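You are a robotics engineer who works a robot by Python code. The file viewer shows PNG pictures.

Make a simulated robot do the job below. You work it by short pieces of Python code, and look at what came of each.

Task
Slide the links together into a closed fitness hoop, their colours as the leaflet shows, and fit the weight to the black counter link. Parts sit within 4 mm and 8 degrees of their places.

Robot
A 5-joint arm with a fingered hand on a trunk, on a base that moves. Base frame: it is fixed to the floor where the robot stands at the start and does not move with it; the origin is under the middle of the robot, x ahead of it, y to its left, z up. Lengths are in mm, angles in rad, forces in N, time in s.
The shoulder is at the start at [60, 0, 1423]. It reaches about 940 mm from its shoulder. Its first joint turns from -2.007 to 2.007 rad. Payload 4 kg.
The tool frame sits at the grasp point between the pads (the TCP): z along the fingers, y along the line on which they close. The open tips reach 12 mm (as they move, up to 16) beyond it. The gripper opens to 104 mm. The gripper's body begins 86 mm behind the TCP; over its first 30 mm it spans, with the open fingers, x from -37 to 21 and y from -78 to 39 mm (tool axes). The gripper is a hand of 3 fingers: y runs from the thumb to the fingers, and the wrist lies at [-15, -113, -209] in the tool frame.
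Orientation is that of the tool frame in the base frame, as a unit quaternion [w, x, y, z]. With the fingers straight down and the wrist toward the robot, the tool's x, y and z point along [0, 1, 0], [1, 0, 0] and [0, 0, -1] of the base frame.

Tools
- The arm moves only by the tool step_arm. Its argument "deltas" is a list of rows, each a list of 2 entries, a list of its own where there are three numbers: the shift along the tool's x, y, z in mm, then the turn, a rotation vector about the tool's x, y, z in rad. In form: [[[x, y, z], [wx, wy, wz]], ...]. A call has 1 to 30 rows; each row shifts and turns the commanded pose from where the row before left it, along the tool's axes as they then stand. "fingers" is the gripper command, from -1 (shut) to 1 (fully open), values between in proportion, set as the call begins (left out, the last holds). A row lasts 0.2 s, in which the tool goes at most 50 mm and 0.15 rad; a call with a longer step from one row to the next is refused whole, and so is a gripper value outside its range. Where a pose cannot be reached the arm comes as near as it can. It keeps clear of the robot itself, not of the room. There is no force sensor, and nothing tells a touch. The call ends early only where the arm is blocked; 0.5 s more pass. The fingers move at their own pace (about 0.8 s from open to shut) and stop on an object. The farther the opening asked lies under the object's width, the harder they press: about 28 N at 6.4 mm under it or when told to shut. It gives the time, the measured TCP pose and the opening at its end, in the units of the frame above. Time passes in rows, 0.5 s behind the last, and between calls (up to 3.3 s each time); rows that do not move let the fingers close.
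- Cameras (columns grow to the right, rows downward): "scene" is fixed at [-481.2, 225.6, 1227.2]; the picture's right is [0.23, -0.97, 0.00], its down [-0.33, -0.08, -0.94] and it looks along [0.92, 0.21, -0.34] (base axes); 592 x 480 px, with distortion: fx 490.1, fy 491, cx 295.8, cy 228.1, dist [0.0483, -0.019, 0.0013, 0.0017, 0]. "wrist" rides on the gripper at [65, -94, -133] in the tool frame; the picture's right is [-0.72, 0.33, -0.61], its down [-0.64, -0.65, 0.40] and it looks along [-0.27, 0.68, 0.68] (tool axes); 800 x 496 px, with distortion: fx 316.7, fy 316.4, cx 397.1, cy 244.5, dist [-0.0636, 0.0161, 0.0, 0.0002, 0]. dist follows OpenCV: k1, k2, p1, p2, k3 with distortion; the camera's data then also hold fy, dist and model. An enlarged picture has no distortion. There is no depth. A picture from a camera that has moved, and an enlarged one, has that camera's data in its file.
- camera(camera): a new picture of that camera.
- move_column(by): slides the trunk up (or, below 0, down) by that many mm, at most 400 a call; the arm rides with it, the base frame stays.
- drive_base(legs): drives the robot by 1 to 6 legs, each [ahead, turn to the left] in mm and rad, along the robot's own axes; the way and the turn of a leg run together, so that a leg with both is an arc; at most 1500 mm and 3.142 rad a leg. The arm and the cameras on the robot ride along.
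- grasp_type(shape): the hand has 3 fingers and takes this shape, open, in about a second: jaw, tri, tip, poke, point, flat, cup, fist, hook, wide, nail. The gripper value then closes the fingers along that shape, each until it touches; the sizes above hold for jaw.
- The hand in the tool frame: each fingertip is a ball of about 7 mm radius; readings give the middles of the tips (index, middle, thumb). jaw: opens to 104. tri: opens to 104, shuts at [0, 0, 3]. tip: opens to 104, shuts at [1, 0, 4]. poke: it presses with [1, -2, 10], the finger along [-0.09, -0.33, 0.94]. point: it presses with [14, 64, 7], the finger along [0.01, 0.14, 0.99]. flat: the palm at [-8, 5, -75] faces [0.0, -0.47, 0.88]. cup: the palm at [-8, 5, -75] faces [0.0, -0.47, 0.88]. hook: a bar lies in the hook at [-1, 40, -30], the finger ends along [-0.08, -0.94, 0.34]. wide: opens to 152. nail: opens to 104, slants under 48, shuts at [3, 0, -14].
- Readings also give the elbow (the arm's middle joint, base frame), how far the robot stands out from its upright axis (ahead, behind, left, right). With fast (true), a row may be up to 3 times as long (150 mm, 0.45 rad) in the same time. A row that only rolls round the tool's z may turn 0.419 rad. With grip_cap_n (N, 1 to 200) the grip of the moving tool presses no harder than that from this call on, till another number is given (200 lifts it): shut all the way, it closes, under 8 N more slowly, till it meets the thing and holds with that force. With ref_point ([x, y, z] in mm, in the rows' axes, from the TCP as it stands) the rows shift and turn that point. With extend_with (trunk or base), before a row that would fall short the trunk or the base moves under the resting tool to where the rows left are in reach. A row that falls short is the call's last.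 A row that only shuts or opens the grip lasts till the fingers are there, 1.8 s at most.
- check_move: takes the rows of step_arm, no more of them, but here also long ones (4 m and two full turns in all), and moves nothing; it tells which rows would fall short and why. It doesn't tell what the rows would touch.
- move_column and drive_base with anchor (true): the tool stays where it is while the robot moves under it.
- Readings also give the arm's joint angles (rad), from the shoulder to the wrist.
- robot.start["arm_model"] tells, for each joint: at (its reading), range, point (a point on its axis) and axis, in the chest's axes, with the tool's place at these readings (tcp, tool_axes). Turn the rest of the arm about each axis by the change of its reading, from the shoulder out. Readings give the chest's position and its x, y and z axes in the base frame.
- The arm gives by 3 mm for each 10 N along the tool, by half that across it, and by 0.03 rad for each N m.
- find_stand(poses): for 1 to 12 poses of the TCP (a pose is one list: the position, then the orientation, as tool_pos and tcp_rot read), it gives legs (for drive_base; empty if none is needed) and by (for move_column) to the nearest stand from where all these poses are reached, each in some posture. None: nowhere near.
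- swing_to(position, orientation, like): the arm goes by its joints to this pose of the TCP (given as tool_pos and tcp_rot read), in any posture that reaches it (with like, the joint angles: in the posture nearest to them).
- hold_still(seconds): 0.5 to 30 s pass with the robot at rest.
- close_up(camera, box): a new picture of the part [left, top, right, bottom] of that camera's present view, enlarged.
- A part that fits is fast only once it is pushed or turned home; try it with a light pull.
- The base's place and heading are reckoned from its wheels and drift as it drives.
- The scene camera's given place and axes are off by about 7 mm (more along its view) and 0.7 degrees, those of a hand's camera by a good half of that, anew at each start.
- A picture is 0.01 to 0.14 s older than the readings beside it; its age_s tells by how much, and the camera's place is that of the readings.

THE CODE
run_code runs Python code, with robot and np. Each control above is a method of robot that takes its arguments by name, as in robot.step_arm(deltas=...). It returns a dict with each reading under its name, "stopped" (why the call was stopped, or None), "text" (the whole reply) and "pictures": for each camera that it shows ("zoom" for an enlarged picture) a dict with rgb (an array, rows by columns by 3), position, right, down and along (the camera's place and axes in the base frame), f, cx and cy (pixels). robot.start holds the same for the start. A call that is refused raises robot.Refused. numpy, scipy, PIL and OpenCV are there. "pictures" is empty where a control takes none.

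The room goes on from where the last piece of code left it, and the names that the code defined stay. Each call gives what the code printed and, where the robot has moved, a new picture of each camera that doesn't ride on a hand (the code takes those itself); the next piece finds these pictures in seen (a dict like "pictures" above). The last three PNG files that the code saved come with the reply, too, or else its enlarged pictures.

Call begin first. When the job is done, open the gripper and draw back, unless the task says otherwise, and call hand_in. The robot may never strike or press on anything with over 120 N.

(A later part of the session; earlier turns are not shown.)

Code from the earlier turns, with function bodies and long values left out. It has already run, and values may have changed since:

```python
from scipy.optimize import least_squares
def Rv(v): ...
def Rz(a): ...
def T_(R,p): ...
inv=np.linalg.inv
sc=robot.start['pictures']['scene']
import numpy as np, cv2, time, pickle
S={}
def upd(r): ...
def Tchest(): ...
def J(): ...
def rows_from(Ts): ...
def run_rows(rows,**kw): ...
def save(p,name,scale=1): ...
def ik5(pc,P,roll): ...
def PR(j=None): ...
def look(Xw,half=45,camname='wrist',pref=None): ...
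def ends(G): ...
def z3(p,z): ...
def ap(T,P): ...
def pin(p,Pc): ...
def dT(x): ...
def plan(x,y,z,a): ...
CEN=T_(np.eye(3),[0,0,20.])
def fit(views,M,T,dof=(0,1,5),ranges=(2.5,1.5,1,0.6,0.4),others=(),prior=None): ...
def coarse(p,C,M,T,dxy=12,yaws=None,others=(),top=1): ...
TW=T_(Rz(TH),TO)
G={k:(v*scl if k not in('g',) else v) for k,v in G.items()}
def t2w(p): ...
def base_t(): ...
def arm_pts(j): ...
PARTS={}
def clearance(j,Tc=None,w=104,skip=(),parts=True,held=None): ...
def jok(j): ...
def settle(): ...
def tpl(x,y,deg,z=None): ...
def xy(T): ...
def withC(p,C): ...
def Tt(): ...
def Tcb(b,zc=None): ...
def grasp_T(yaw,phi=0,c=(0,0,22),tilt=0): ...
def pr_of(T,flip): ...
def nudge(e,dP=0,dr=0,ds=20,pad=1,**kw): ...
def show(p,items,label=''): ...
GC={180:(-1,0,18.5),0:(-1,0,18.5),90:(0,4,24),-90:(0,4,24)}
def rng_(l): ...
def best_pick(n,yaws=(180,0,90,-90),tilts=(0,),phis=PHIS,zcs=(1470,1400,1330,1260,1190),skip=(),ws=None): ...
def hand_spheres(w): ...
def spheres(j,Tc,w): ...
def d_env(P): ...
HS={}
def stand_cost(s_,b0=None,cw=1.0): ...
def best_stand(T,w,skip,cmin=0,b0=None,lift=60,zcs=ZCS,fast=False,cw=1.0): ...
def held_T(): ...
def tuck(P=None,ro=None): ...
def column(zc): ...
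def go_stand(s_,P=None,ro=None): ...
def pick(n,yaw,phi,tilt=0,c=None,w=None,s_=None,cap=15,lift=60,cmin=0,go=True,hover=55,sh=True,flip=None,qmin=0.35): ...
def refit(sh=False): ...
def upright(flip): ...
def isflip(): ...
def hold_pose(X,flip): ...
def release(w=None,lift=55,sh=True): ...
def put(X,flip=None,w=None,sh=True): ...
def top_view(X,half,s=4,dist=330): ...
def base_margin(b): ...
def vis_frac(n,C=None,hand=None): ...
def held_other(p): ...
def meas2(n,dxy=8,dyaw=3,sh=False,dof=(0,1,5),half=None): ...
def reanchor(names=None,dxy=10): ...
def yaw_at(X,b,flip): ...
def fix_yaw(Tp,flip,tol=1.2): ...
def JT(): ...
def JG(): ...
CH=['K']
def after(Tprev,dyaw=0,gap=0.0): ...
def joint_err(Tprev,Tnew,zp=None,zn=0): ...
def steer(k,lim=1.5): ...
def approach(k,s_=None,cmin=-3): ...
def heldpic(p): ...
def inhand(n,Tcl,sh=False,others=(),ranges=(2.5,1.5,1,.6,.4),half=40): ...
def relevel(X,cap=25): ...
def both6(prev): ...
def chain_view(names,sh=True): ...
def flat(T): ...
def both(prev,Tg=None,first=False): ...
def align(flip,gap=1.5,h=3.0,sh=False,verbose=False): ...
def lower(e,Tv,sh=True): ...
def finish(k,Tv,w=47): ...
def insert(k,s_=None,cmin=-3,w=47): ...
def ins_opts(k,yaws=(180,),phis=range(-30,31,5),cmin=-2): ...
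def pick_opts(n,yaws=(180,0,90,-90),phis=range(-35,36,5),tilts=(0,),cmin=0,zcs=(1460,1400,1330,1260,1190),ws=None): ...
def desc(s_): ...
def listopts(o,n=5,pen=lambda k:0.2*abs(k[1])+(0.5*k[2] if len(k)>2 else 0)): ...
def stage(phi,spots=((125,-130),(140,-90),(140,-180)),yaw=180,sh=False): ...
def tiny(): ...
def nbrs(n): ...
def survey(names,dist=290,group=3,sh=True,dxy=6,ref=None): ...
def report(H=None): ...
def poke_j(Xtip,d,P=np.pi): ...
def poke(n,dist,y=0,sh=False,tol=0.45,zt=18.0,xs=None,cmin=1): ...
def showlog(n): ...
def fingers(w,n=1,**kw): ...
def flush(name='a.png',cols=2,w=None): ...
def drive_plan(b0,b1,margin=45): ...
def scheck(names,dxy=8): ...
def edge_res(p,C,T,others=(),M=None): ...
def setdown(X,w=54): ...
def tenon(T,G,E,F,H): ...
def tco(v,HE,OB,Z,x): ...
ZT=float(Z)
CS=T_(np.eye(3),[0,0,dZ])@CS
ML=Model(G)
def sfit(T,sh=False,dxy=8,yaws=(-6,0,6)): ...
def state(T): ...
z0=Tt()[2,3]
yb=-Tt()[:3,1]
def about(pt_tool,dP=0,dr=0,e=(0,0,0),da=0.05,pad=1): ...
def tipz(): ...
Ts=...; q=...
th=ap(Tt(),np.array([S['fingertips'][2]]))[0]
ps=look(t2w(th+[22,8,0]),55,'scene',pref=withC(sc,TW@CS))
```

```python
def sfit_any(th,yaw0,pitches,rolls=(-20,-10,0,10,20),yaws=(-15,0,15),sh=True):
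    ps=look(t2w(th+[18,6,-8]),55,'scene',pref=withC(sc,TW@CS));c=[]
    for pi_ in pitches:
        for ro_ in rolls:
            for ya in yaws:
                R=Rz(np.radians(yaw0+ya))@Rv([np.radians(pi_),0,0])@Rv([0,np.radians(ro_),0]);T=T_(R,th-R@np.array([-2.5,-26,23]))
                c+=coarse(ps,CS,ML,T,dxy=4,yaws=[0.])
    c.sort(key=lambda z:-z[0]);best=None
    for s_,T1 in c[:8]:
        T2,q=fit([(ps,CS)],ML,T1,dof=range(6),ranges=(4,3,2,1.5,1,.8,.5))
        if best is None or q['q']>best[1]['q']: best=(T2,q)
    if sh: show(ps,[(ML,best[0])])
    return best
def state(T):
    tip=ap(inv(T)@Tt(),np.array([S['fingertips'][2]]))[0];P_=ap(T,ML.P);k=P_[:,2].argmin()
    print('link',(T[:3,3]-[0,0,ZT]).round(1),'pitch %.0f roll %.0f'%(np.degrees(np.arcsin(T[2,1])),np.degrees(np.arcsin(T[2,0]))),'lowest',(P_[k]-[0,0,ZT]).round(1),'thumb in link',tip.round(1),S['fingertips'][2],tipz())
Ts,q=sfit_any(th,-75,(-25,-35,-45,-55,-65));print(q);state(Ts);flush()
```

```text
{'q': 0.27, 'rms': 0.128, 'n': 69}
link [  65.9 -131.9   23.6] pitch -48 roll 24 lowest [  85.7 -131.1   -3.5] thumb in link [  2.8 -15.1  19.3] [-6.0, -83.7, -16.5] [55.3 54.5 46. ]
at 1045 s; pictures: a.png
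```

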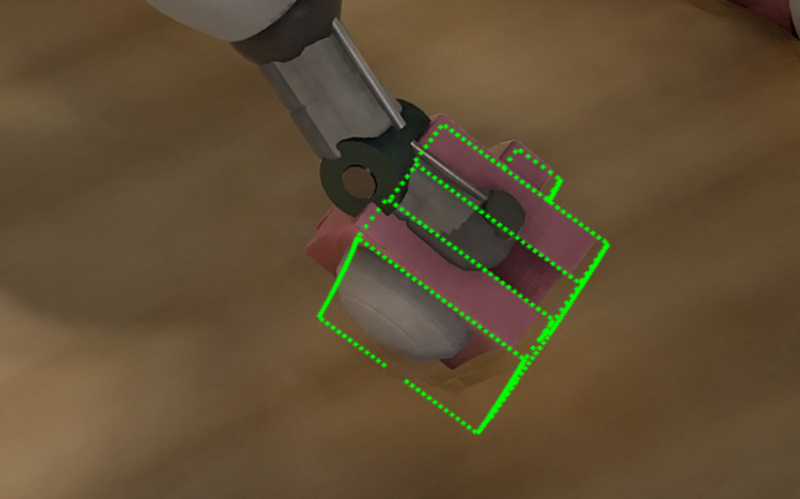

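```python
C_,Tn_,Gr_=ends(G);H_=G['H']
obj=np.array([z3(Gr_(-12.9,.15),H_),z3(Gr_(-4.1,.15),0),z3(Gr_(-12.9,.15),0),z3(Gr_(12.9,.15),H_),z3(Gr_(12.9,.15),0),z3(Gr_(4.1,.15),0),z3(Tn_(-12.9,-.15),H_),z3(Tn_(-12.9,-.15),0)])
uv=np.array([(389,349),(577,441),(551,481),(474,239),(635,368),(607,404),(336,376),(488,498)])/1.4
best=None
for ro_ in (20,45):
    R=Rz(np.radians(-115))@Rv([np.radians(-35),0,0])@Rv([0,np.radians(-ro_),0]);Ti=T_(R,th-R@np.array([-2.5,-26,23]))
    s=least_squares(lambda x:np.r_[(pin(ps,ap(inv(CS)@Ti@dT(x),obj))-uv).ravel(),0.5*(ap(inv(Ti@dT(x)),th[None])[0]-[-2.5,-26,23])],np.zeros(6))
    if best is None or s.cost<best[0]: best=(s.cost,Ti@dT(s.x))
Ts,q=fit([(ps,CS)],ML,best[1],dof=range(6),ranges=(1.5,1,.8,.5));print(best[0],q);state(Ts);print(Ts[:3,:3]);print('in tool',(inv(Tt())@Ts)[:3,:3]);show(ps,[(ML,Ts)]);flush()
```

```text
18.22058291367215 {'q': 0.56, 'rms': 0.097, 'n': 180}
link [  79.4 -138.8   22.4] pitch -35 roll 31 lowest [ 103.2 -141.7    0.1] thumb in link [ -1.4 -23.8  16.5] [-6.0, -83.7, -16.5] [55.3 54.5 46. ]
[[ 0.059  0.76   0.647]
 [-0.857 -0.293  0.423]
 [ 0.511 -0.58   0.634]]
in tool [[-0.869 -0.484  0.098]
 [-0.221  0.557  0.8  ]
 [-0.442  0.674 -0.591]]
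at 1045 s; pictures: a.png
```

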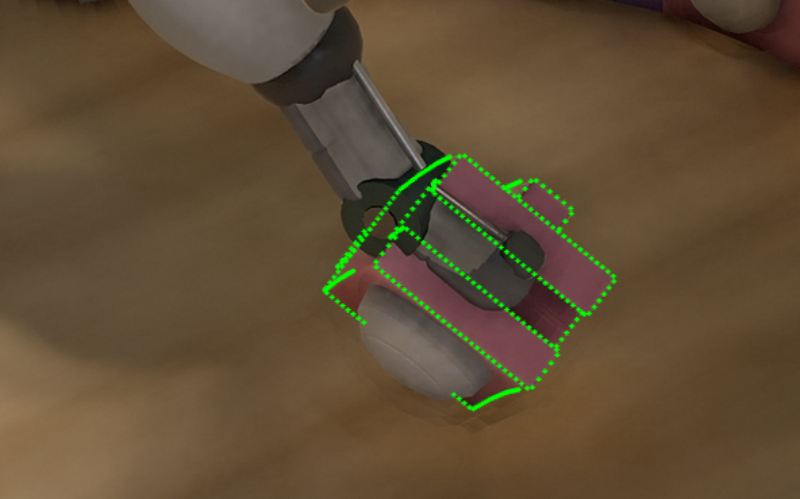

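```python
Tl_tool=inv(Tt())@Ts;THB=np.array([-6,-83.5,-16.])
Rt=Rv([np.radians(-25),0,0])@Tl_tool[:3,:3].T
P1_,ro1,_=pr_of(T_(Rt,[0,0,0]),0);P0_,r0_=PR();print(P0_,r0_,P1_,ro1)
# dry run
j0=J();X=ap(arm_pts(j0)[3],THB[None])[0]+Tchest()[:3,:3].T@TW[:3,:3]@np.array([40,20,25.]);pos=arm_pts(j0)[3][:3,3].copy()
for it in range(8):
    j=ik5(pos,P1_,ro1);T=arm_pts(j)[3];pos=pos+X-ap(T,THB[None])[0]
print(j,jok(j),clearance(j,w=150),clearance(j,Tcb(base_t(),S['chest position'][2]-45),w=150,skip=('table',)))
nudge([0,0,25],ds=5);about(THB,dP=P1_-P0_,dr=ro1-r0_,e=(40,20,0));settle()
Ts,q=sfit(Tt()@Tl_tool,True,dxy=6,yaws=(0,));print(q);state(Ts);flush()
```

```text
2.4189999999999996 -0.154 1.939931540415054 0.32005558560235264
[-0.148  1.651  0.     1.936  0.    -1.647  0.32 ] True (49.934644660214076, 'table') (67.30403611071026, 'W1')
{'q': 0.35, 'rms': 0.114, 'n': 90}
link [ 130.7 -105.4   39. ] pitch -21 roll -3 lowest [ 158.3 -119.9   27.3] thumb in link [ -1.4 -34.   19.9] [0.3, -85.0, -17.3] [152.1 145.8  69.6]
at 1050 s; pictures: scene, a.png
```

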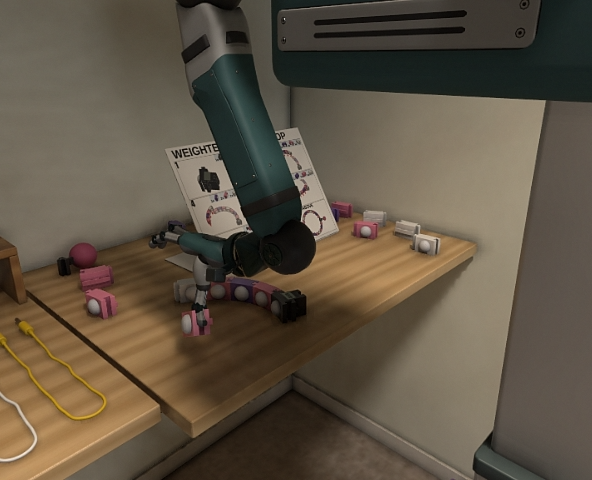

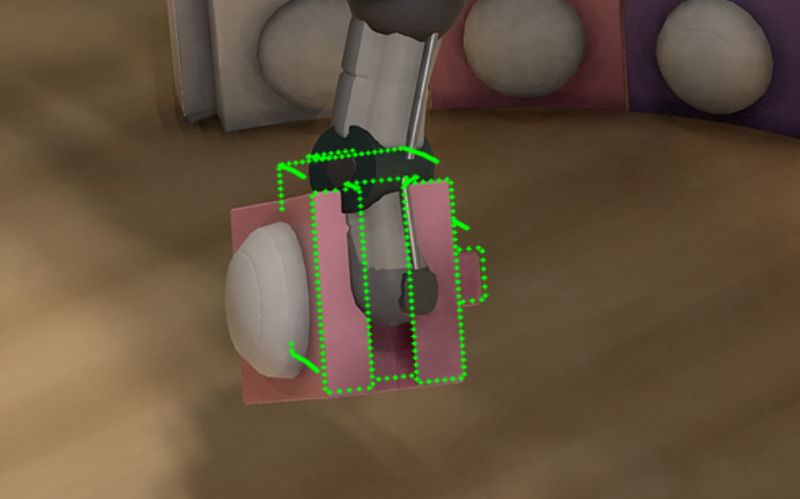

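```python
th=ap(Tt(),np.array([S['fingertips'][2]]))[0]
Ts,q=sfit_any(th,-105,(-25,-32,-40),rolls=(-6,0,6),yaws=(-10,-4,2,8,14));print(q);state(Ts)
low=ap(Ts,ML.P)[:,2].min()-ZT
nudge([0,0,-(low-1)],ds=4)
for k in range(3):
    nudge([0,0,-4],ds=1.5,pad=2);th=ap(Tt(),np.array([S['fingertips'][2]]))[0]
    Ts,q=sfit_any(th,xy(Ts)[3],np.degrees(np.arcsin(Ts[2,1]))+np.array([0,5,10]),rolls=(-6,0,6),yaws=(-6,0,6));print(q['q']);state(Ts)
flush()
```

```text
{'q': 0.73, 'rms': 0.114, 'n': 181}
link [124.9 -94.9  39.7] pitch -28 roll -10 lowest [ 153.5 -101.4   23.9] thumb in link [ -1.2 -28.5  19. ] [0.3, -85.0, -17.3] [152.1 145.8  69.6]
0.68
link [126.7 -95.1  13.3] pitch -27 roll -11 lowest [ 155.5 -101.4   -2.2] thumb in link [ -0.8 -29.6  18.8] [-0.3, -84.9, -17.2] [125.3 119.   43.3]
0.6
link [129.  -96.2   9.9] pitch -24 roll -11 lowest [ 158.6 -102.8   -4. ] thumb in link [ -2.1 -29.7  19.8] [-0.5, -83.9, -15.3] [122.3 116.   40.2]
0.58
link [126.7 -94.7  10.9] pitch -23 roll -12 lowest [ 156.4 -101.4   -2.5] thumb in link [ -1.8 -28.6  19.2] [-0.5, -83.9, -15.3] [120.7 114.3  39.8]
at 1055 s; pictures: scene, a.png
```

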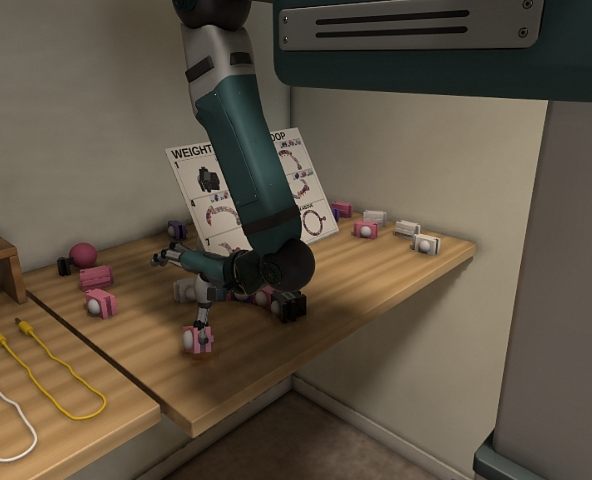

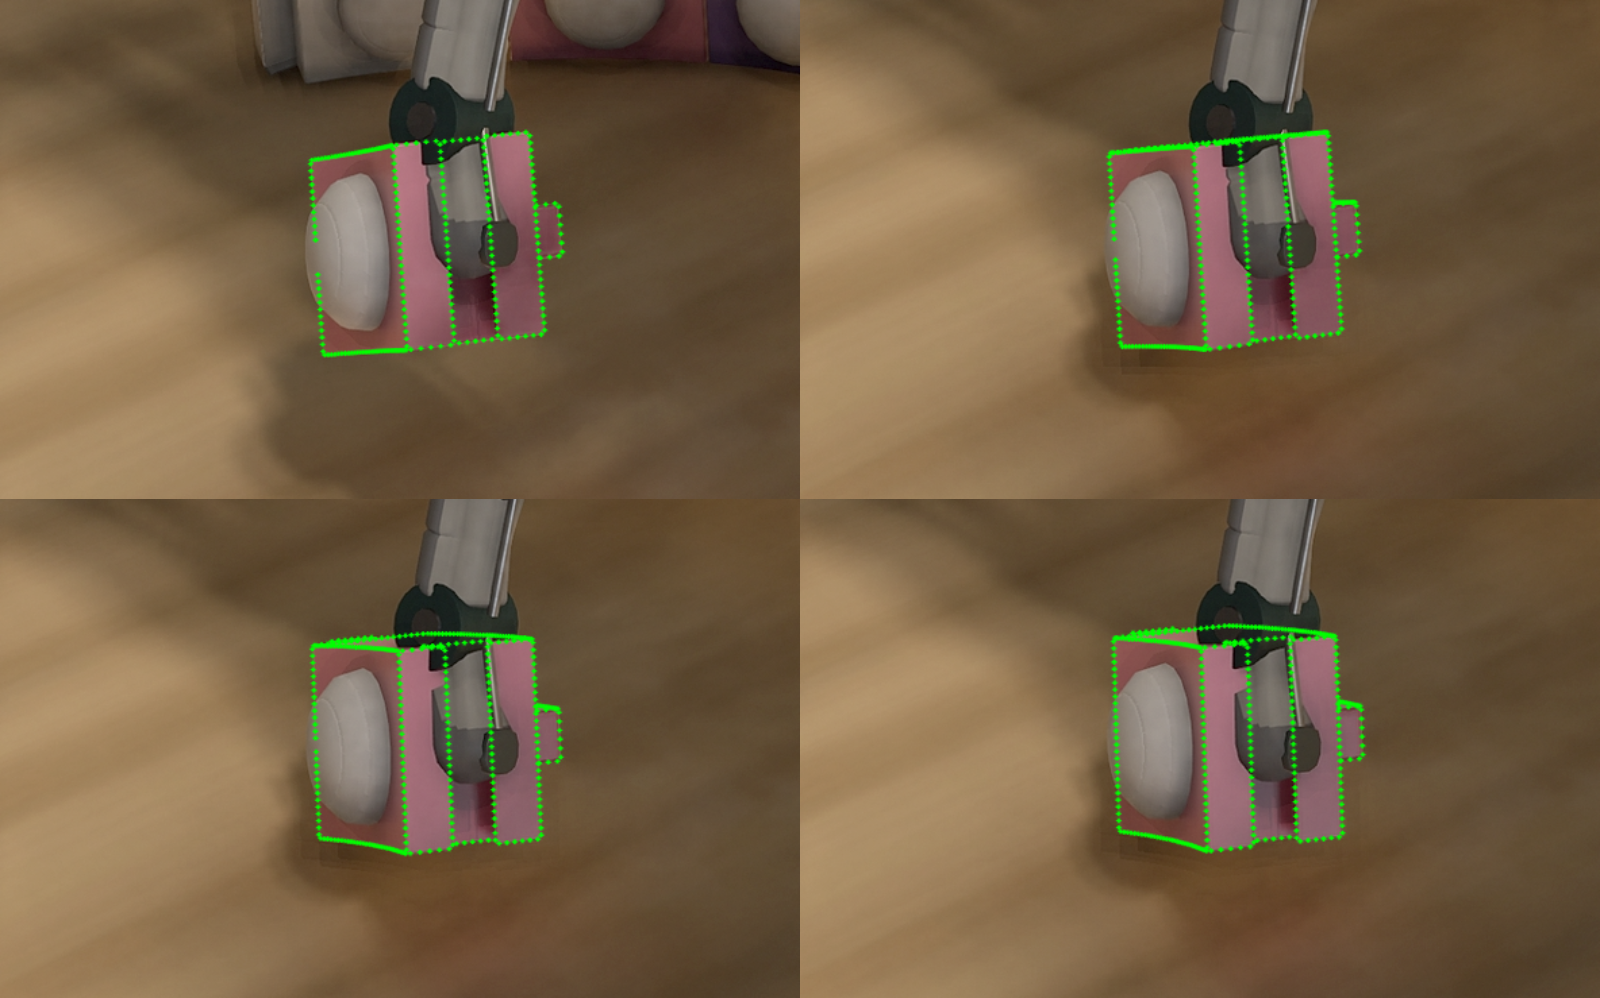

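```python
def track(sh=False,dp=(0,5,10)):
    global Ts
    th=ap(Tt(),np.array([S['fingertips'][2]]))[0]
    Ts,q=sfit_any(th,xy(Ts)[3],np.degrees(np.arcsin(Ts[2,1]))+np.array(dp),rolls=(-8,0,8),yaws=(-8,0,8),sh=sh);print(q['q'],end=' ');state(Ts)
nudge([0,0,8],ds=2);track(dp=(-5,0))
Rt=Rv([np.radians(-24),0,0])@(inv(Tt())@Ts)[:3,:3].T
P1_,ro1,_=pr_of(T_(Rt,[0,0,0]),0);P0_,r0_=PR();print(P0_,r0_,P1_,ro1)
THB=np.array([0,-84.5,-16.5]);about(THB,dP=P1_-P0_,dr=ro1-r0_);track(dp=(-5,0,5))
fw=Ts[:3,1].copy();fw[2]=0;fw/=np.linalg.norm(fw)
nudge([0,0,-(ap(Ts,ML.P)[:,2].min()-ZT+2.5)],ds=2)
for k in range(4):
    nudge(-fw*3+[0,0,-3.8],ds=1.5,pad=2);track(sh=k in(1,3))
flush()
```

```text
0.66 link [127.8 -95.9  12.1] pitch -26 roll -11 lowest [ 156.9 -102.    -3. ] thumb in link [ -2.5 -28.6  19.1] [-0.7, -83.6, -15.3] [125.3 119.   42. ]
1.9299999999999997 0.332 1.9555714569736142 0.11750525939901625
0.64 link [126.9 -98.8  11.3] pitch -25 roll -0 lowest [ 156.7 -103.8   -2.8] thumb in link [ -1.3 -30.7  19.4] [0.5, -85.6, -17.7] [125.8 122.8  41.9]
0.6 link [ 128.5 -100.3    8.7] pitch -23 roll -0 lowest [ 158.8 -105.2   -4.2] thumb in link [ -3.1 -32.3  21. ] [-0.2, -83.7, -16.2] [124.4 121.4  40.6]
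0.68 link [126.7 -99.4   7.3] pitch -19 roll -1 lowest [ 157.8 -104.7   -3.5] thumb in link [ -3.6 -30.3  20.4] [0.3, -83.0, -14.6] [120.7 117.7  36.5]
0.68 link [125.9 -99.2   5.5] pitch -16 roll -1 lowest [ 157.6 -104.6   -3.5] thumb in link [ -3.7 -32.1  20.8] [0.3, -83.0, -14.6] [117.8 114.7  34.3]
0.67 link [125.4 -99.6   4.3] pitch -13 roll -3 lowest [ 157.4 -104.5   -3.3] thumb in link [ -4.3 -30.4  21.1] [-0.1, -82.9, -14.1] [116.1 113.   31.8]
at 1064 s; pictures: scene, a.png
```

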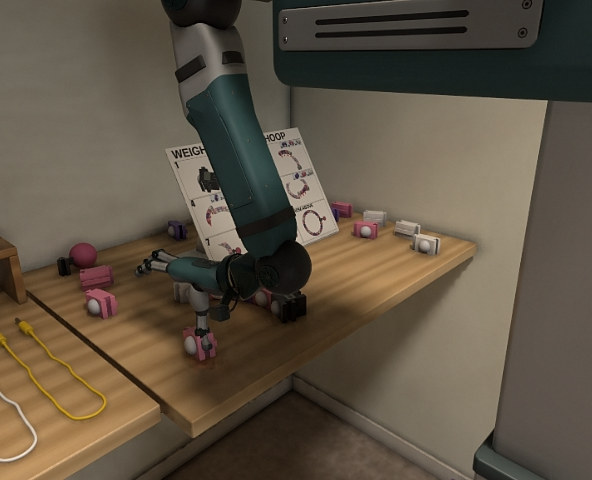

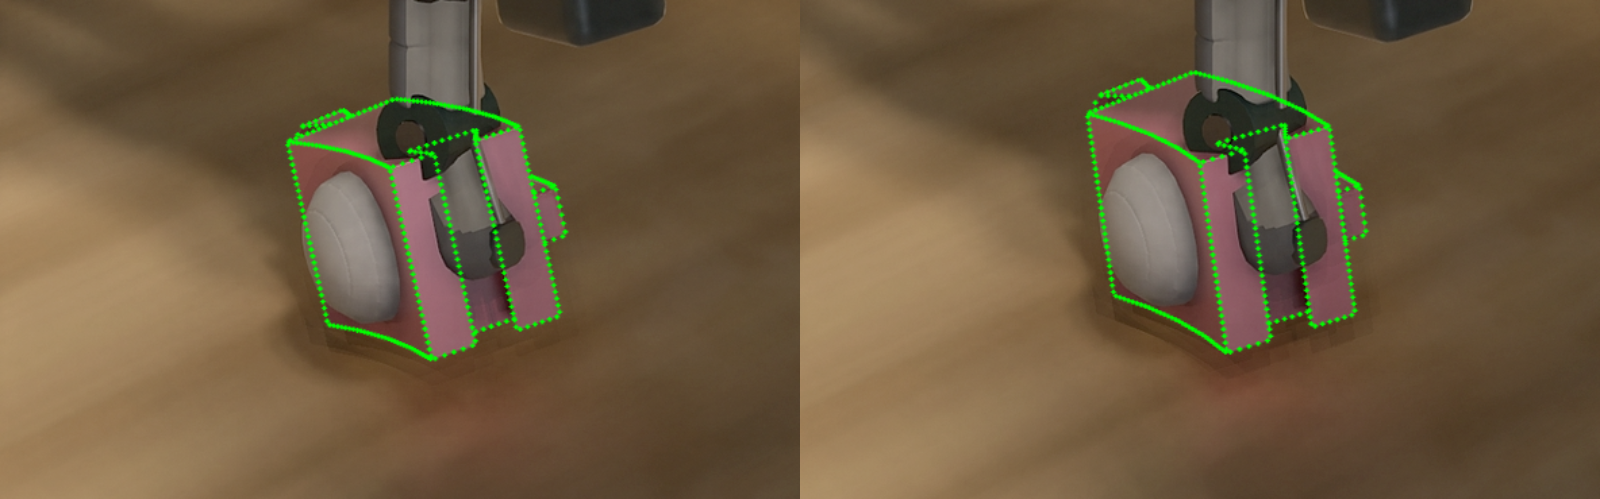

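```python
for k in range(4):
    nudge(-fw*1.8+[0,0,-3],ds=1.5,pad=2);track(sh=k in(1,3))
    if np.degrees(np.arcsin(Ts[2,1]))>-2: break
flush()
```

```text
0.61 link [130.8 -99.8  -2.7] pitch -0 roll 0 lowest [163.1 -94.2  -2.9] thumb in link [ -3.4 -36.1  26.7] [-0.2, -85.3, -16.9] [108.2 105.2  24.1]
at 1067 s; pictures: scene, a.png
```

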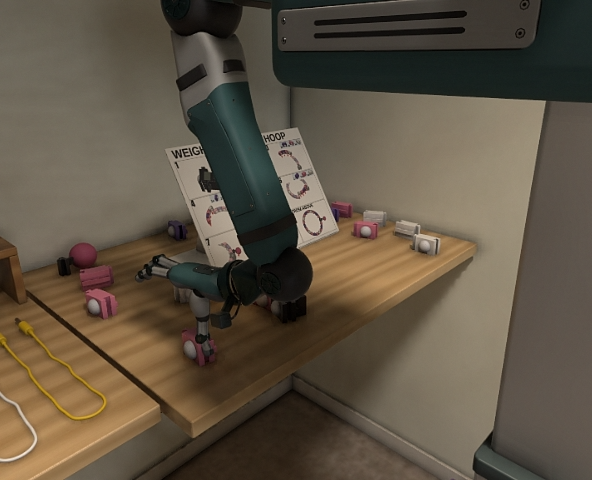

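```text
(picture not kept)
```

```python
nudge(-fw*7+[0,0,1],ds=2);track(True,dp=(0,))
nudge([0,0,10],ds=2);Tq,q=sfit(Ts,True,yaws=(0,));print(q);state(Tq);flush()
```

```text
0.66 link [124.  -97.   -2.6] pitch -0 roll 0 lowest [147.3 -83.2  -2.7] thumb in link [ -3.4 -35.   26.8] [0.7, -85.1, -17.1] [107.9 104.9  24.2]
{'q': 0.67, 'rms': 0.105, 'n': 283}
link [121.3 -96.3   4.2] pitch -5 roll 0 lowest [154.4 -97.2   1. ] thumb in link [ -4.5 -33.6  26.4] [-0.3, -84.5, -16.7] [117.8 114.8  33.6]
at 1070 s; pictures: scene, a.png
```

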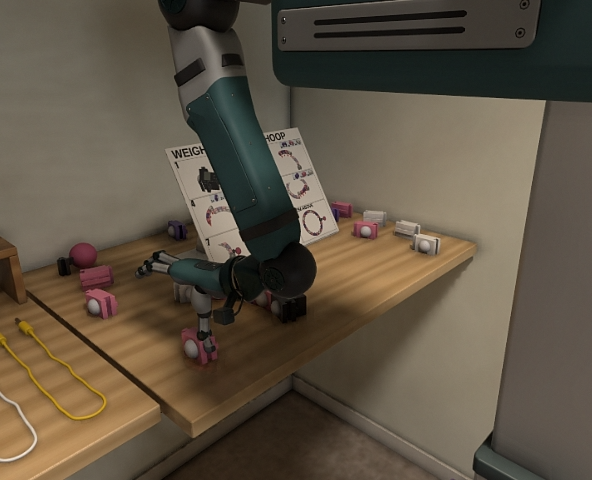

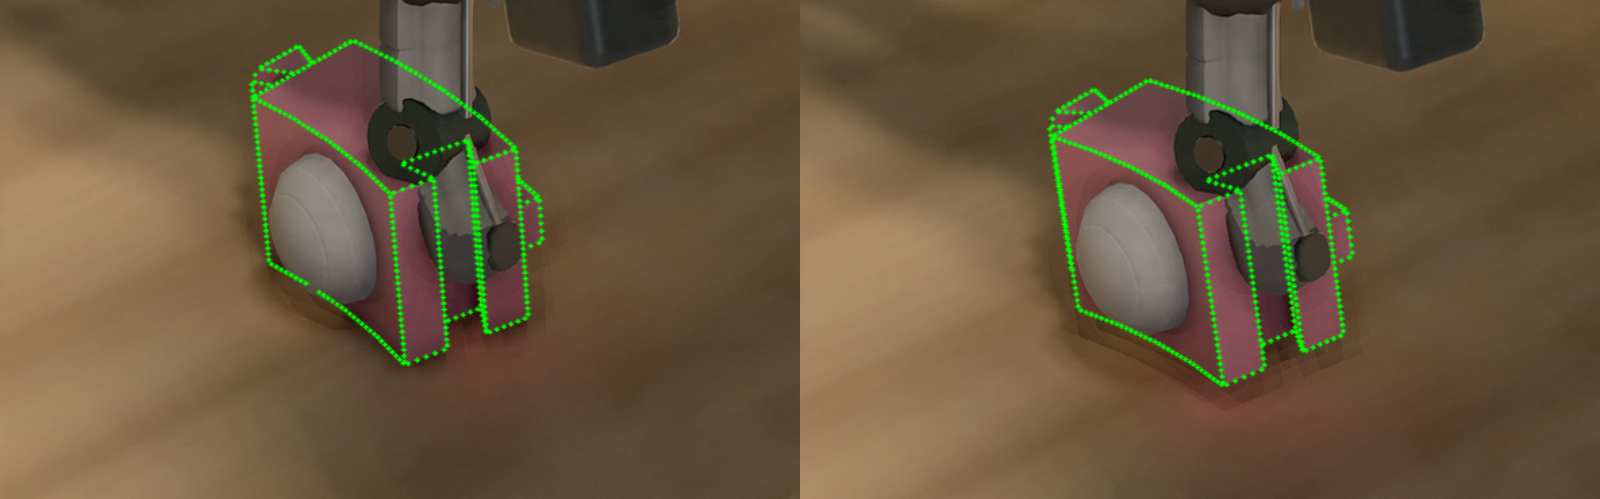

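```python
Ts=Tq;nudge([0,0,-10.5],ds=2);PV=np.array([1.6,-70,-27.])
for k in range(3):
    about(PV,dP=0.15,e=(0,0,-0.3),da=0.03,pad=2);track(sh=k==2,dp=(0,-5))
nudge(-fw*6+[0,0,4],ds=1.5);Tq,q=sfit(Ts,True,yaws=(0,));print(q);state(Tq);flush()
```

```text
0.55 link [123.4 -96.2  -2. ] pitch -0 roll 0 lowest [155.2 -88.4  -2.3] thumb in link [ -3.9 -33.9  27.1] [-0.5, -83.7, -15.6] [88.1 84.6 25.3]
0.59 link [121.9 -95.4  -1.3] pitch -0 roll 0 lowest [153.7 -87.5  -1.7] thumb in link [ -2.2 -35.6  27.3] [-0.5, -83.7, -15.6] [65.4 61.8 26.3]
0.64 link [121.9 -95.7  -1.9] pitch -0 roll -0 lowest [155.2 -96.2  -2. ] thumb in link [ -2.7 -37.4  31.7] [-0.5, -83.7, -15.6] [44.4 40.5 29.9]
{'q': 0.61, 'rms': 0.089, 'n': 262}
link [115.  -95.3  -0.8] pitch -4 roll 1 lowest [146.6 -86.5  -2.9] thumb in link [ -4.3 -38.2  30.9] [0.8, -84.4, -16.1] [47.1 43.2 32.5]
at 1078 s; pictures: scene, a.png
```

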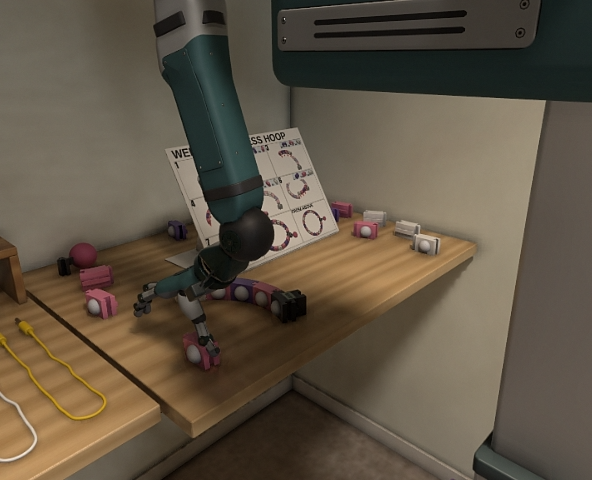

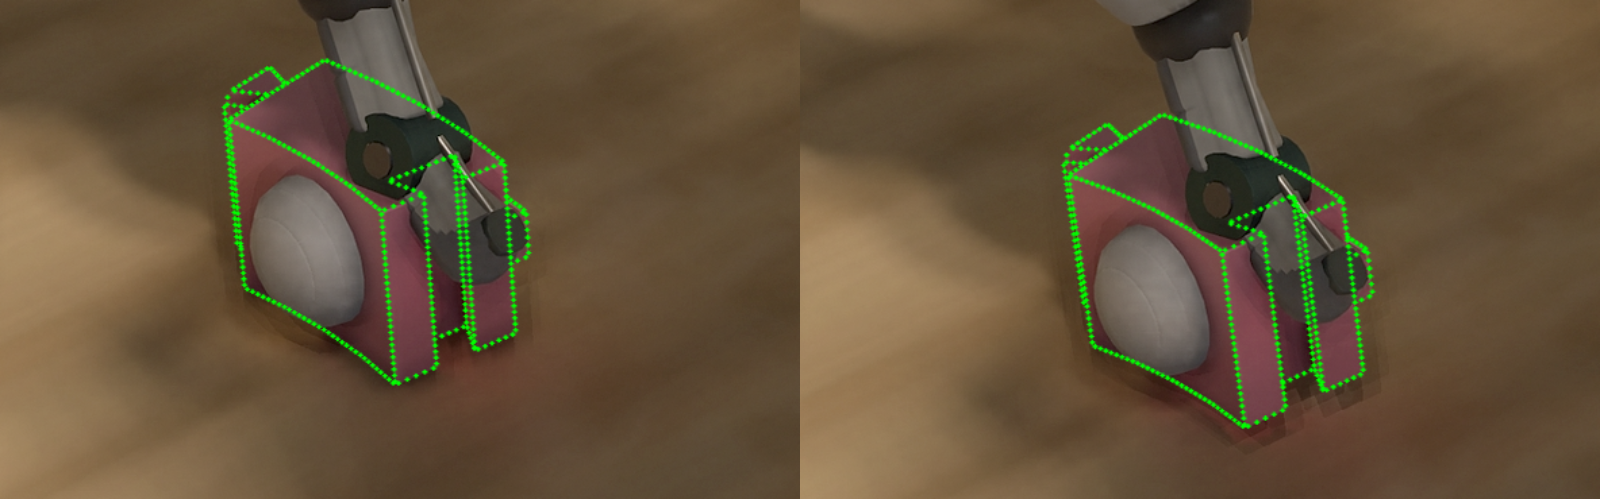

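```python
Ts=Tq;THB=np.array([0,-84.3,-16.2])
nudge([0,0,25],ds=3);track(dp=(0,-8,-16,-30))
Tl_tool=inv(Tt())@Ts
print(PR(),Tt()[:3,:3])
# pitch to a vertical roll axis, thumb tip high enough for the fingers
th=ap(Tt(),THB[None])[0];P0_,r0_=PR()
about(THB,dP=np.pi-P0_,e=(0,0,ZT+128-th[2]),da=0.04);settle();print(tipz())
Ts,q=sfit(Tt()@Tl_tool,True,dxy=6,yaws=(0,));print(q);state(Ts);flush()
```

```text
0.71 link [108.2 -94.6  22.4] pitch -12 roll 0 lowest [140.8 -93.6  15.7] thumb in link [ -3.7 -37.1  27.3] [0.3, -85.7, -16.6] [71.1 67.3 56.6]
(np.float64(2.3979999999999997), np.float64(0.119)) [[-0.151  0.985  0.08 ]
 [ 0.985  0.143  0.092]
 [ 0.08   0.093 -0.992]]
[ 27.9  24.5 129.9]
{'q': 0.7, 'rms': 0.1, 'n': 308}
link [  79.9 -102.6   84.5] pitch -55 roll 6 lowest [  99.3 -104.3   57.5] thumb in link [ -4.9 -38.4  25.6] [0.3, -85.7, -16.6] [ 27.9  24.5 129.9]
at 1085 s; pictures: scene, a.png
```

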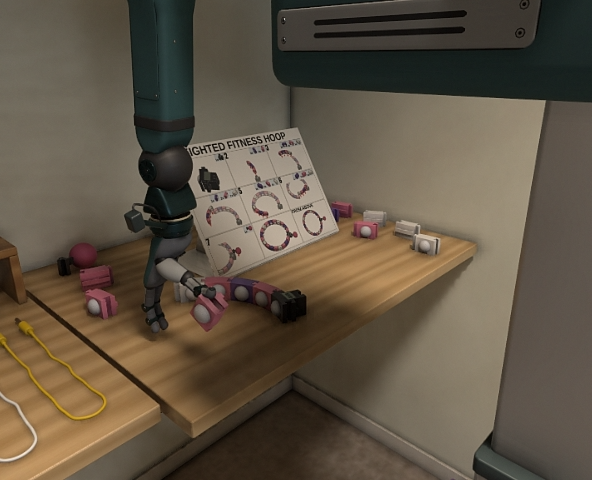

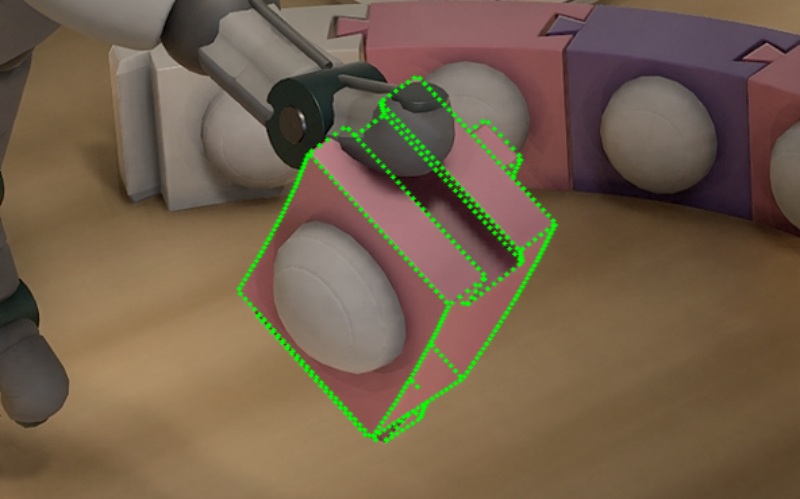

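```python
Tl_tool=inv(Tt())@Ts
th=ap(Tt(),THB[None])[0];about(THB,e=np.array([104,-90,ZT+140])-th)
P0_,r0_=PR();about(THB,dP=np.pi-P0_,dr=-2.85-r0_,da=0.07);print(tipz(),S['stopped'])
about(THB,dP=0.45,da=0.04);settle();print(PR(),ap(Tt(),np.array(S['fingertips']))-[0,0,ZT])
th=ap(Tt(),THB[None])[0];about(THB,e=(0,0,ZT+75-th[2]))
Ts,q=sfit(Tt()@Tl_tool,True,dxy=6,yaws=(0,));print(q);state(Ts);print(Ts[:3,:3]);flush()
```

```text
[ 39.   35.6 140. ] None
(np.float64(3.5940000000000003), np.float64(-2.854)) [[ -52.385 -126.057  104.502]
 [ -56.499 -110.226   99.365]
 [ 105.631  -89.461  139.917]]
Traceback (most recent call last):
  File "code98", line 5, in <module>
    th=ap(Tt(),THB[None])[0];about(THB,e=(0,0,ZT+75-th[2]))
                             ~~~~~^^^^^^^^^^^^^^^^^^^^^^^^^
  File "code87", line 11, in about
    return run_rows(rows_from(Ts_)+[[[0,0,0],[0,0,0]]]*pad)
Refused: row 1 steps farther than a row can; nothing moved
at 1099 s; pictures: scene
```

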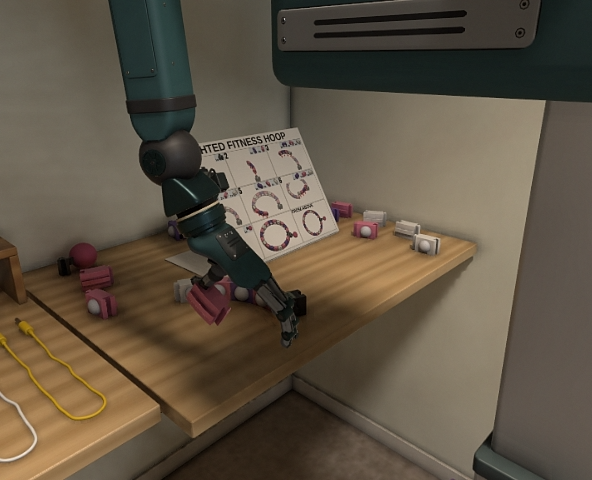

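```python
th=ap(Tt(),THB[None])[0];nudge([4,0,ZT+78-th[2]],ds=8)
Ts,q=sfit(Tt()@Tl_tool,True,dxy=8,yaws=(-5,0,5));print(q);state(Ts);print(Ts[:3,:3]);print(ap(Tt(),np.array(S['fingertips']))-[0,0,ZT]);flush()
```

```text
{'q': 0.72, 'rms': 0.083, 'n': 334}
link [105.6 -95.6  34.4] pitch -35 roll -1 lowest [ 78.6 -99.2  15.2] thumb in link [  2.4 -29.8  34.2] [-0.2, -84.8, -17.0] [44.2 39.  79.5]
[[-0.163 -0.804 -0.571]
 [ 0.986 -0.147 -0.076]
 [-0.023 -0.576  0.817]]
[[ -48.714 -126.64    44.172]
 [ -52.681 -110.781   39.006]
 [ 109.655  -91.469   79.451]]
at 1101 s; pictures: scene, a.png
```

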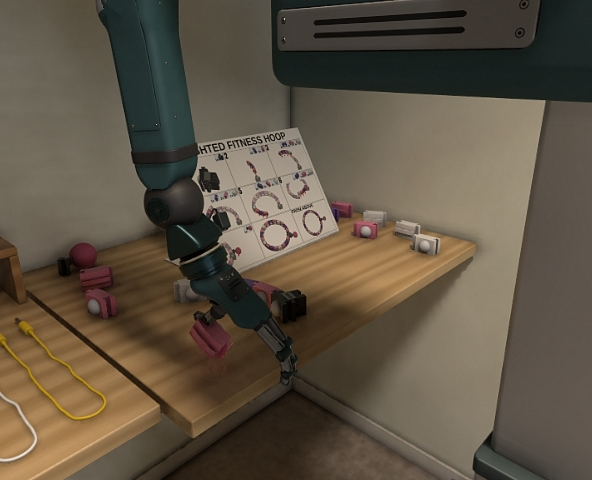

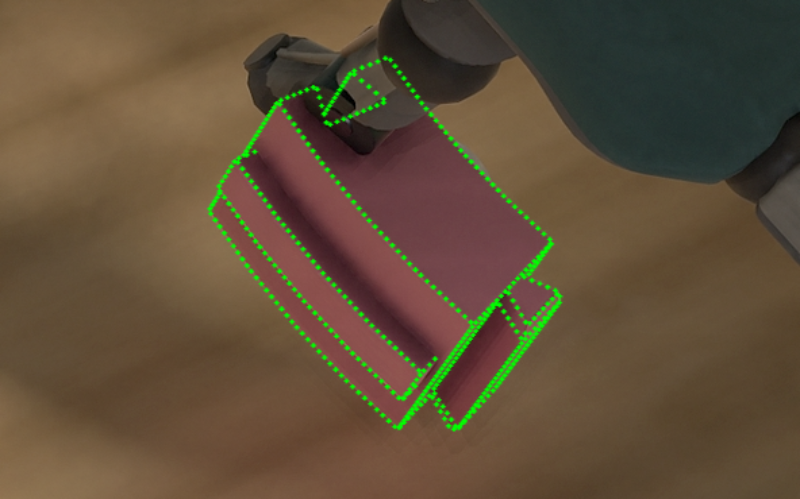

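```python
fw=Ts[:3,1].copy();fw[2]=0;fw/=np.linalg.norm(fw)
Tl_tool=inv(Tt())@Ts
nudge(fw*26+[0,0,-14],ds=5)
def track2(sh=False,dp=(0,4,8)):
    global Ts,Tl_tool
    T0_=Tt()@Tl_tool;pv=T_(np.eye(3),[0,-24,35]);best=None
    ps=look(t2w((T0_@CEN)[:3,3]),48,'scene',pref=withC(sc,TW@CS));c=[]
    for a_ in dp: c+=coarse(ps,CS,ML,T0_@pv@T_(Rv([np.radians(a_),0,0]),[0,0,0])@inv(pv),dxy=6,yaws=np.radians([-5,0,5]))
    for s_,T1 in sorted(c,key=lambda z:-z[0])[:3]:
        T2,q=fit([(ps,CS)],ML,T1,dof=range(6),ranges=(3,2,1.2,.8,.5))
        if best is None or q['q']>best[1]['q']: best=(T2,q)
    Ts=best[0];Tl_tool=inv(Tt())@Ts;print(best[1]['q'],end=' ');state(Ts)
    if sh: show(ps,[(ML,Ts)])
track2(dp=(0,))
arcp=lambda a:np.array([58*np.cos(a)-36*np.sin(a),58*np.sin(a)+36*np.cos(a)])
an=np.radians([35,29,23,17,11,5,0])
for a0,a1 in zip(an[:-1],an[1:]):
    d=arcp(a1)-arcp(a0);nudge(-fw*d[0]+[0,0,d[1]-0.3],ds=2,pad=2);track2(sh=a1 in(an[3],an[-1]))
flush()
```

```text
0.78 link [ 78.8 -95.5  20.8] pitch -35 roll -1 lowest [  52.  -100.     1.6] thumb in link [  1.  -29.7  33.4] [-0.8, -84.2, -17.5] [29.9 24.7 65.2]
0.76 link [ 86.1 -95.7  15.9] pitch -35 roll -2 lowest [  59.4 -100.2   -3.4] thumb in link [  2.2 -29.1  33.7] [-0.5, -84.5, -17.4] [24.9 19.7 60.2]
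0.76 link [ 89.5 -96.   13.1] pitch -31 roll -1 lowest [  61.4 -100.3   -4.3] thumb in link [  3.1 -28.9  34.9] [-0.5, -84.5, -17.4] [22.4 17.3 57.9]
0.74 link [ 91.2 -95.6   9.5] pitch -25 roll -1 lowest [  61.3 -100.3   -4.5] thumb in link [  2.8 -28.8  35.4] [-0.5, -84.5, -17.4] [17.  11.9 53.6]
0.75 link [ 89.9 -95.8   5.1] pitch -17 roll -1 lowest [  58.5 -100.4   -4.8] thumb in link [  1.9 -28.7  36.5] [0.4, -83.6, -16.0] [14.   8.8 48.6]
0.74 link [ 89.  -96.    0.8] pitch -9 roll 1 lowest [  56.4 -100.    -4.2] thumb in link [  1.  -28.3  37.1] [0.4, -83.6, -16.0] [ 6.9  1.8 41.8]
0.75 link [ 84.4 -95.6  -2.9] pitch 0 roll 0 lowest [ 109.9 -105.8   -3. ] thumb in link [  2.7 -30.7  40.7] [-1.3, -85.2, -16.7] [ 1.6 -3.5 37.8]
at 1110 s; pictures: scene, a.png
```

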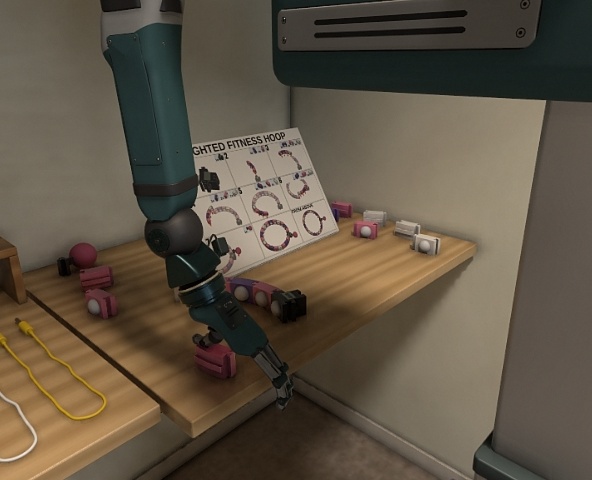

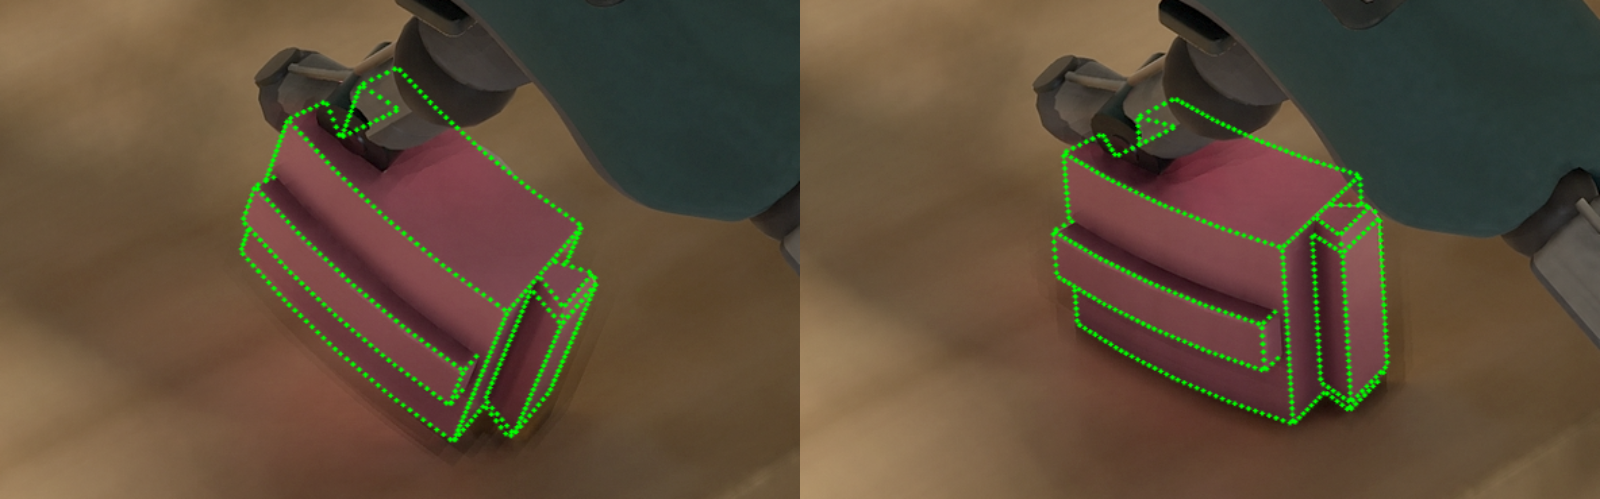

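```python
nudge([0,0,10],ds=2,pad=2);Tq,q=sfit(Ts,True,yaws=(0,));print(q);state(Tq);flush()
```

```text
{'q': 0.77, 'rms': 0.113, 'n': 354}
link [ 82.5 -95.1  -3.5] pitch 0 roll 0 lowest [ 107.7 -105.    -3.7] thumb in link [ -0.7 -30.8  48.5] [-0.3, -83.1, -15.6] [10.9  5.8 44.9]
at 1112 s; pictures: scene, a.png
```

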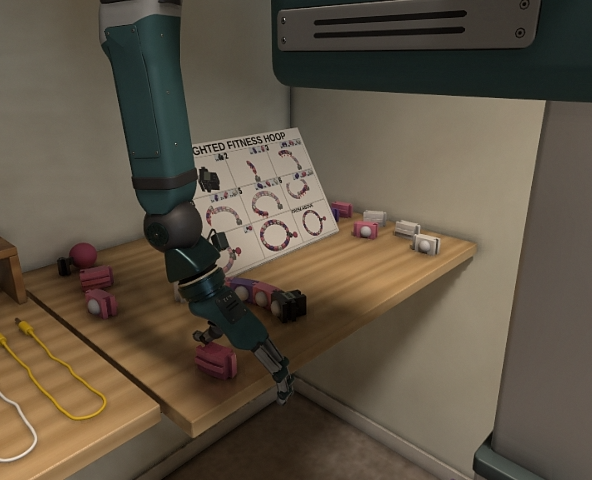

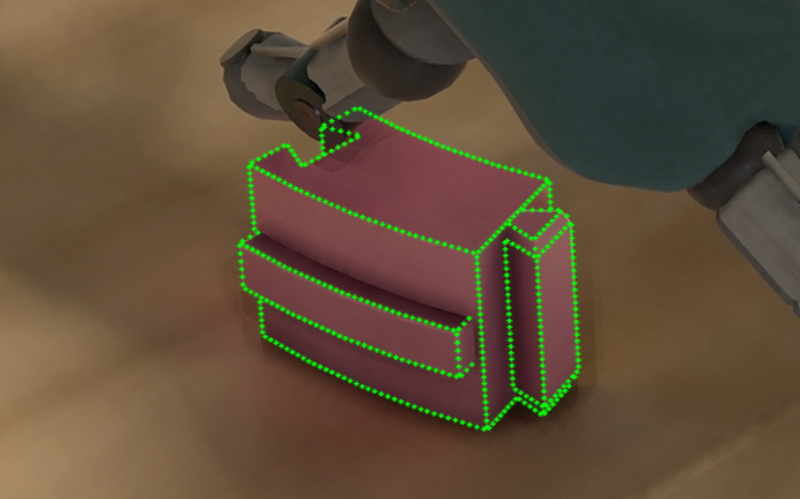

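```python
nudge([0,0,110],ds=20);upd(robot.grasp_type(shape='jaw'));fingers(104);print(S['shape'],S['fingertips'])
HS.clear();PARTS['P5']=tpl(78,-92,xy(Tq)[3])
o=scheck(['P5']+CH,dxy=10);PARTS['P5']=o['P5'][0]
survey(CH,sh=True,ref=['V1','P1'],group=3);survey(['P5'],dxy=10);report();print(xy(PARTS['P5']));flush(cols=3,w=560)
```

```text
jaw [[5.6, 58.6, 2.6], [-10.5, 58.5, 4.1], [0.2, -60.5, 1.2]]
  scene P5 [ 0.8 -0.3 -0.5] 0.76
  scene K [0.2 1.6 0.8] 0.66
  scene P1 [-1.7  2.7  2.7] 0.35
  scene V1 [-0.2  2.1  0.8] 0.7
  scene P2 [-0.5  1.3  1.9] 0.53
  scene W1 [-0.2  0.7 -0.6] 0.59
 anchored on P1 [-0.6  0.8  0.9] 0.75
 0 K    radial   1.7 along  -1.5 yaw  -2.1 | joint  0.00  0.00 bend  0.00
 1 P1   radial   2.0 along  -1.5 yaw   1.1 | joint  0.08  0.63 bend  3.20
 2 V1   radial  -0.6 along  -1.4 yaw   4.1 | joint -0.04  0.57 bend  3.03
 3 P2   radial  -4.9 along  -0.9 yaw   3.6 | joint -0.40 -0.25 bend -0.50
 4 W1   radial  -7.0 along   1.8 yaw   0.5 | joint -0.06  0.75 bend -3.09
[ 80.584 -92.381 780.382 100.528]
at 1120 s; pictures: scene, a.png
```

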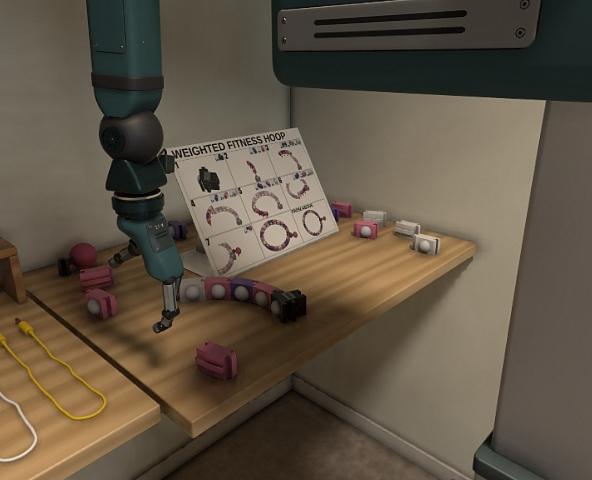

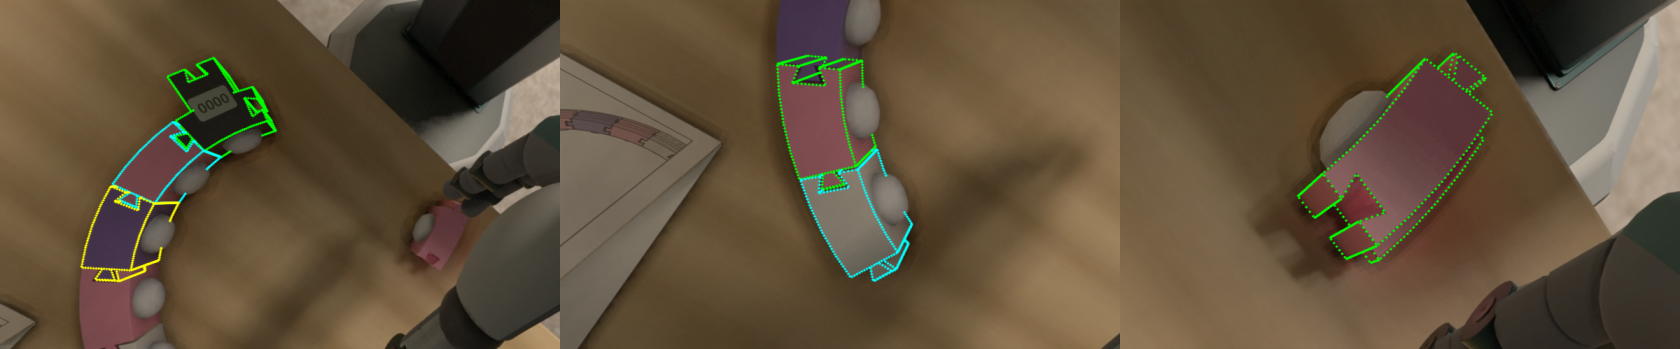

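```python
def gc(yaw,tilt):
    if tilt==0: return GC[yaw]
    z=np.interp(tilt,[0,10,15,20,25,30],[19.6,19.6,20,22.5,23.6,25.5]);x=np.interp(tilt,[0,15,25,30],[-2.6,-2.6,-4.5,-4.5] if yaw==180 else [-2.6,-2.6,0.5,2])
    return (x,0,z)
def tilt_opts(n,tilts=(0,10,15,20,25,30),cmin=0,phis=range(-35,36,5),zcs=(1460,1330,1190),w=52):
    out={}
    for yaw in (180,0):
        for tilt in tilts:
            for phi in phis:
                s_=best_stand(PARTS[n]@grasp_T(yaw,phi,gc(yaw,tilt),tilt),w,(n,),cmin=cmin,fast=True,zcs=zcs)
                if s_: out[yaw,phi,tilt]=s_
    return out
t0=time.time()
for n in ['V2','P6','V3','V4','P7','P8','V5','P9']:
    o=tilt_opts(n);print(n,xy(PARTS[n])[[0,1,3]].round())
    for tl in (0,10,15,20,25,30):
        listopts({k:v for k,v in o.items() if k[2]==tl},1)
print(time.time()-t0);tiny()
```

```text
V2 [ 613. -382.  -99.]
    (0, 20, 30) [ -4. -17.   0.] zc1330 f0 s590 cl3(P6) c30
P6 [ 596. -481. -111.]
V3 [ 622. -592.   22.]
    (0, -30, 15) [  -2. -330.    0.] zc1330 f0 s510 cl3(leaf) c30
    (0, -35, 20) [   8. -220.    0.] zc1330 f0 s550 cl2(back) c31
V4 [ 600. -692. -108.]
P7 [ 603. -778.  128.]
    (180, 5, 15) [  12. -342.    0.] zc1190 f0 s630 cl7(leaf) c27
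    (180, 5, 20) [ -26. -358.    0.] zc1190 f0 s670 cl0(leaf) c45
P8 [ 508. -773.   26.]
V5 [ 405. -752.  -84.]
    (180, 25, 15) [  -7. -369.    0.] zc1190 f1 s630 cl3(leaf) c39
    (180, 25, 20) [ -81. -356.  -20.] zc1190 f1 s670 cl1(leaf) c46
P9 [ 410. -814.  100.]
4.297478675842285
at 1120 s; pictures: a.png
```

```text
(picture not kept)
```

```python
GC[90]=GC[-90]=(-2.6,5,24)
try:
    pick('P5',90,-14,cap=4.5,lift=0,sh=True)
    for k in range(4):
        upd(robot.hold_still(seconds=4));d,q=refit();print(S['grip_width'],d.round(1),ap(inv(held_T()),np.array(S['fingertips'])).round(1).tolist())
        if S['grip_width']<51: break
    refit(True)
finally: flush()
```

```text
pick P5 stand [-262.  -62.    0.] zc 1400 flip 1 s 400 clear (112.71437352454254, 'P2')
base [-256.792  -57.589   -1.538] asked [-262.098  -62.106    0.   ] margin 308
 seen off by [-0.7 -3.6 -0.3] 0.75
 phi -15.3 clear (109.47207021229428, 'P2')
 closed 54.2 moved [-0.9 -0.6  0.1  0.2  0.3  1.4] 0.83
 lifted 53.2 slip [-0.1 -0.3 -0.  -0.1  0.1  0.3] 0.81
52.5 [ 0.   0.4 -0.   0.1 -0.1 -0.5] [[-7.7, 38.2, 20.7], [8.3, 35.8, 26.2], [-3.2, -29.9, 22.9]]
51.5 [ 0.4 -0.   0.4 -0.8 -0.4  0.4] [[-7.8, 38.3, 20.9], [8.3, 35.7, 26.2], [-3.3, -29.3, 22.9]]
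51.1 [-0.2  0.1  0.3 -0.4 -0.   0.4] [[-8.3, 38.5, 20.5], [8.7, 35.5, 26.2], [-3.3, -29.4, 22.4]]
51.2 [-0.5 -0.1 -0.5  0.9  0.2 -1.1] [[-7.1, 38.0, 20.8], [8.5, 35.8, 26.2], [-3.4, -30.0, 22.9]]
at 1161 s; pictures: scene, a.png
```

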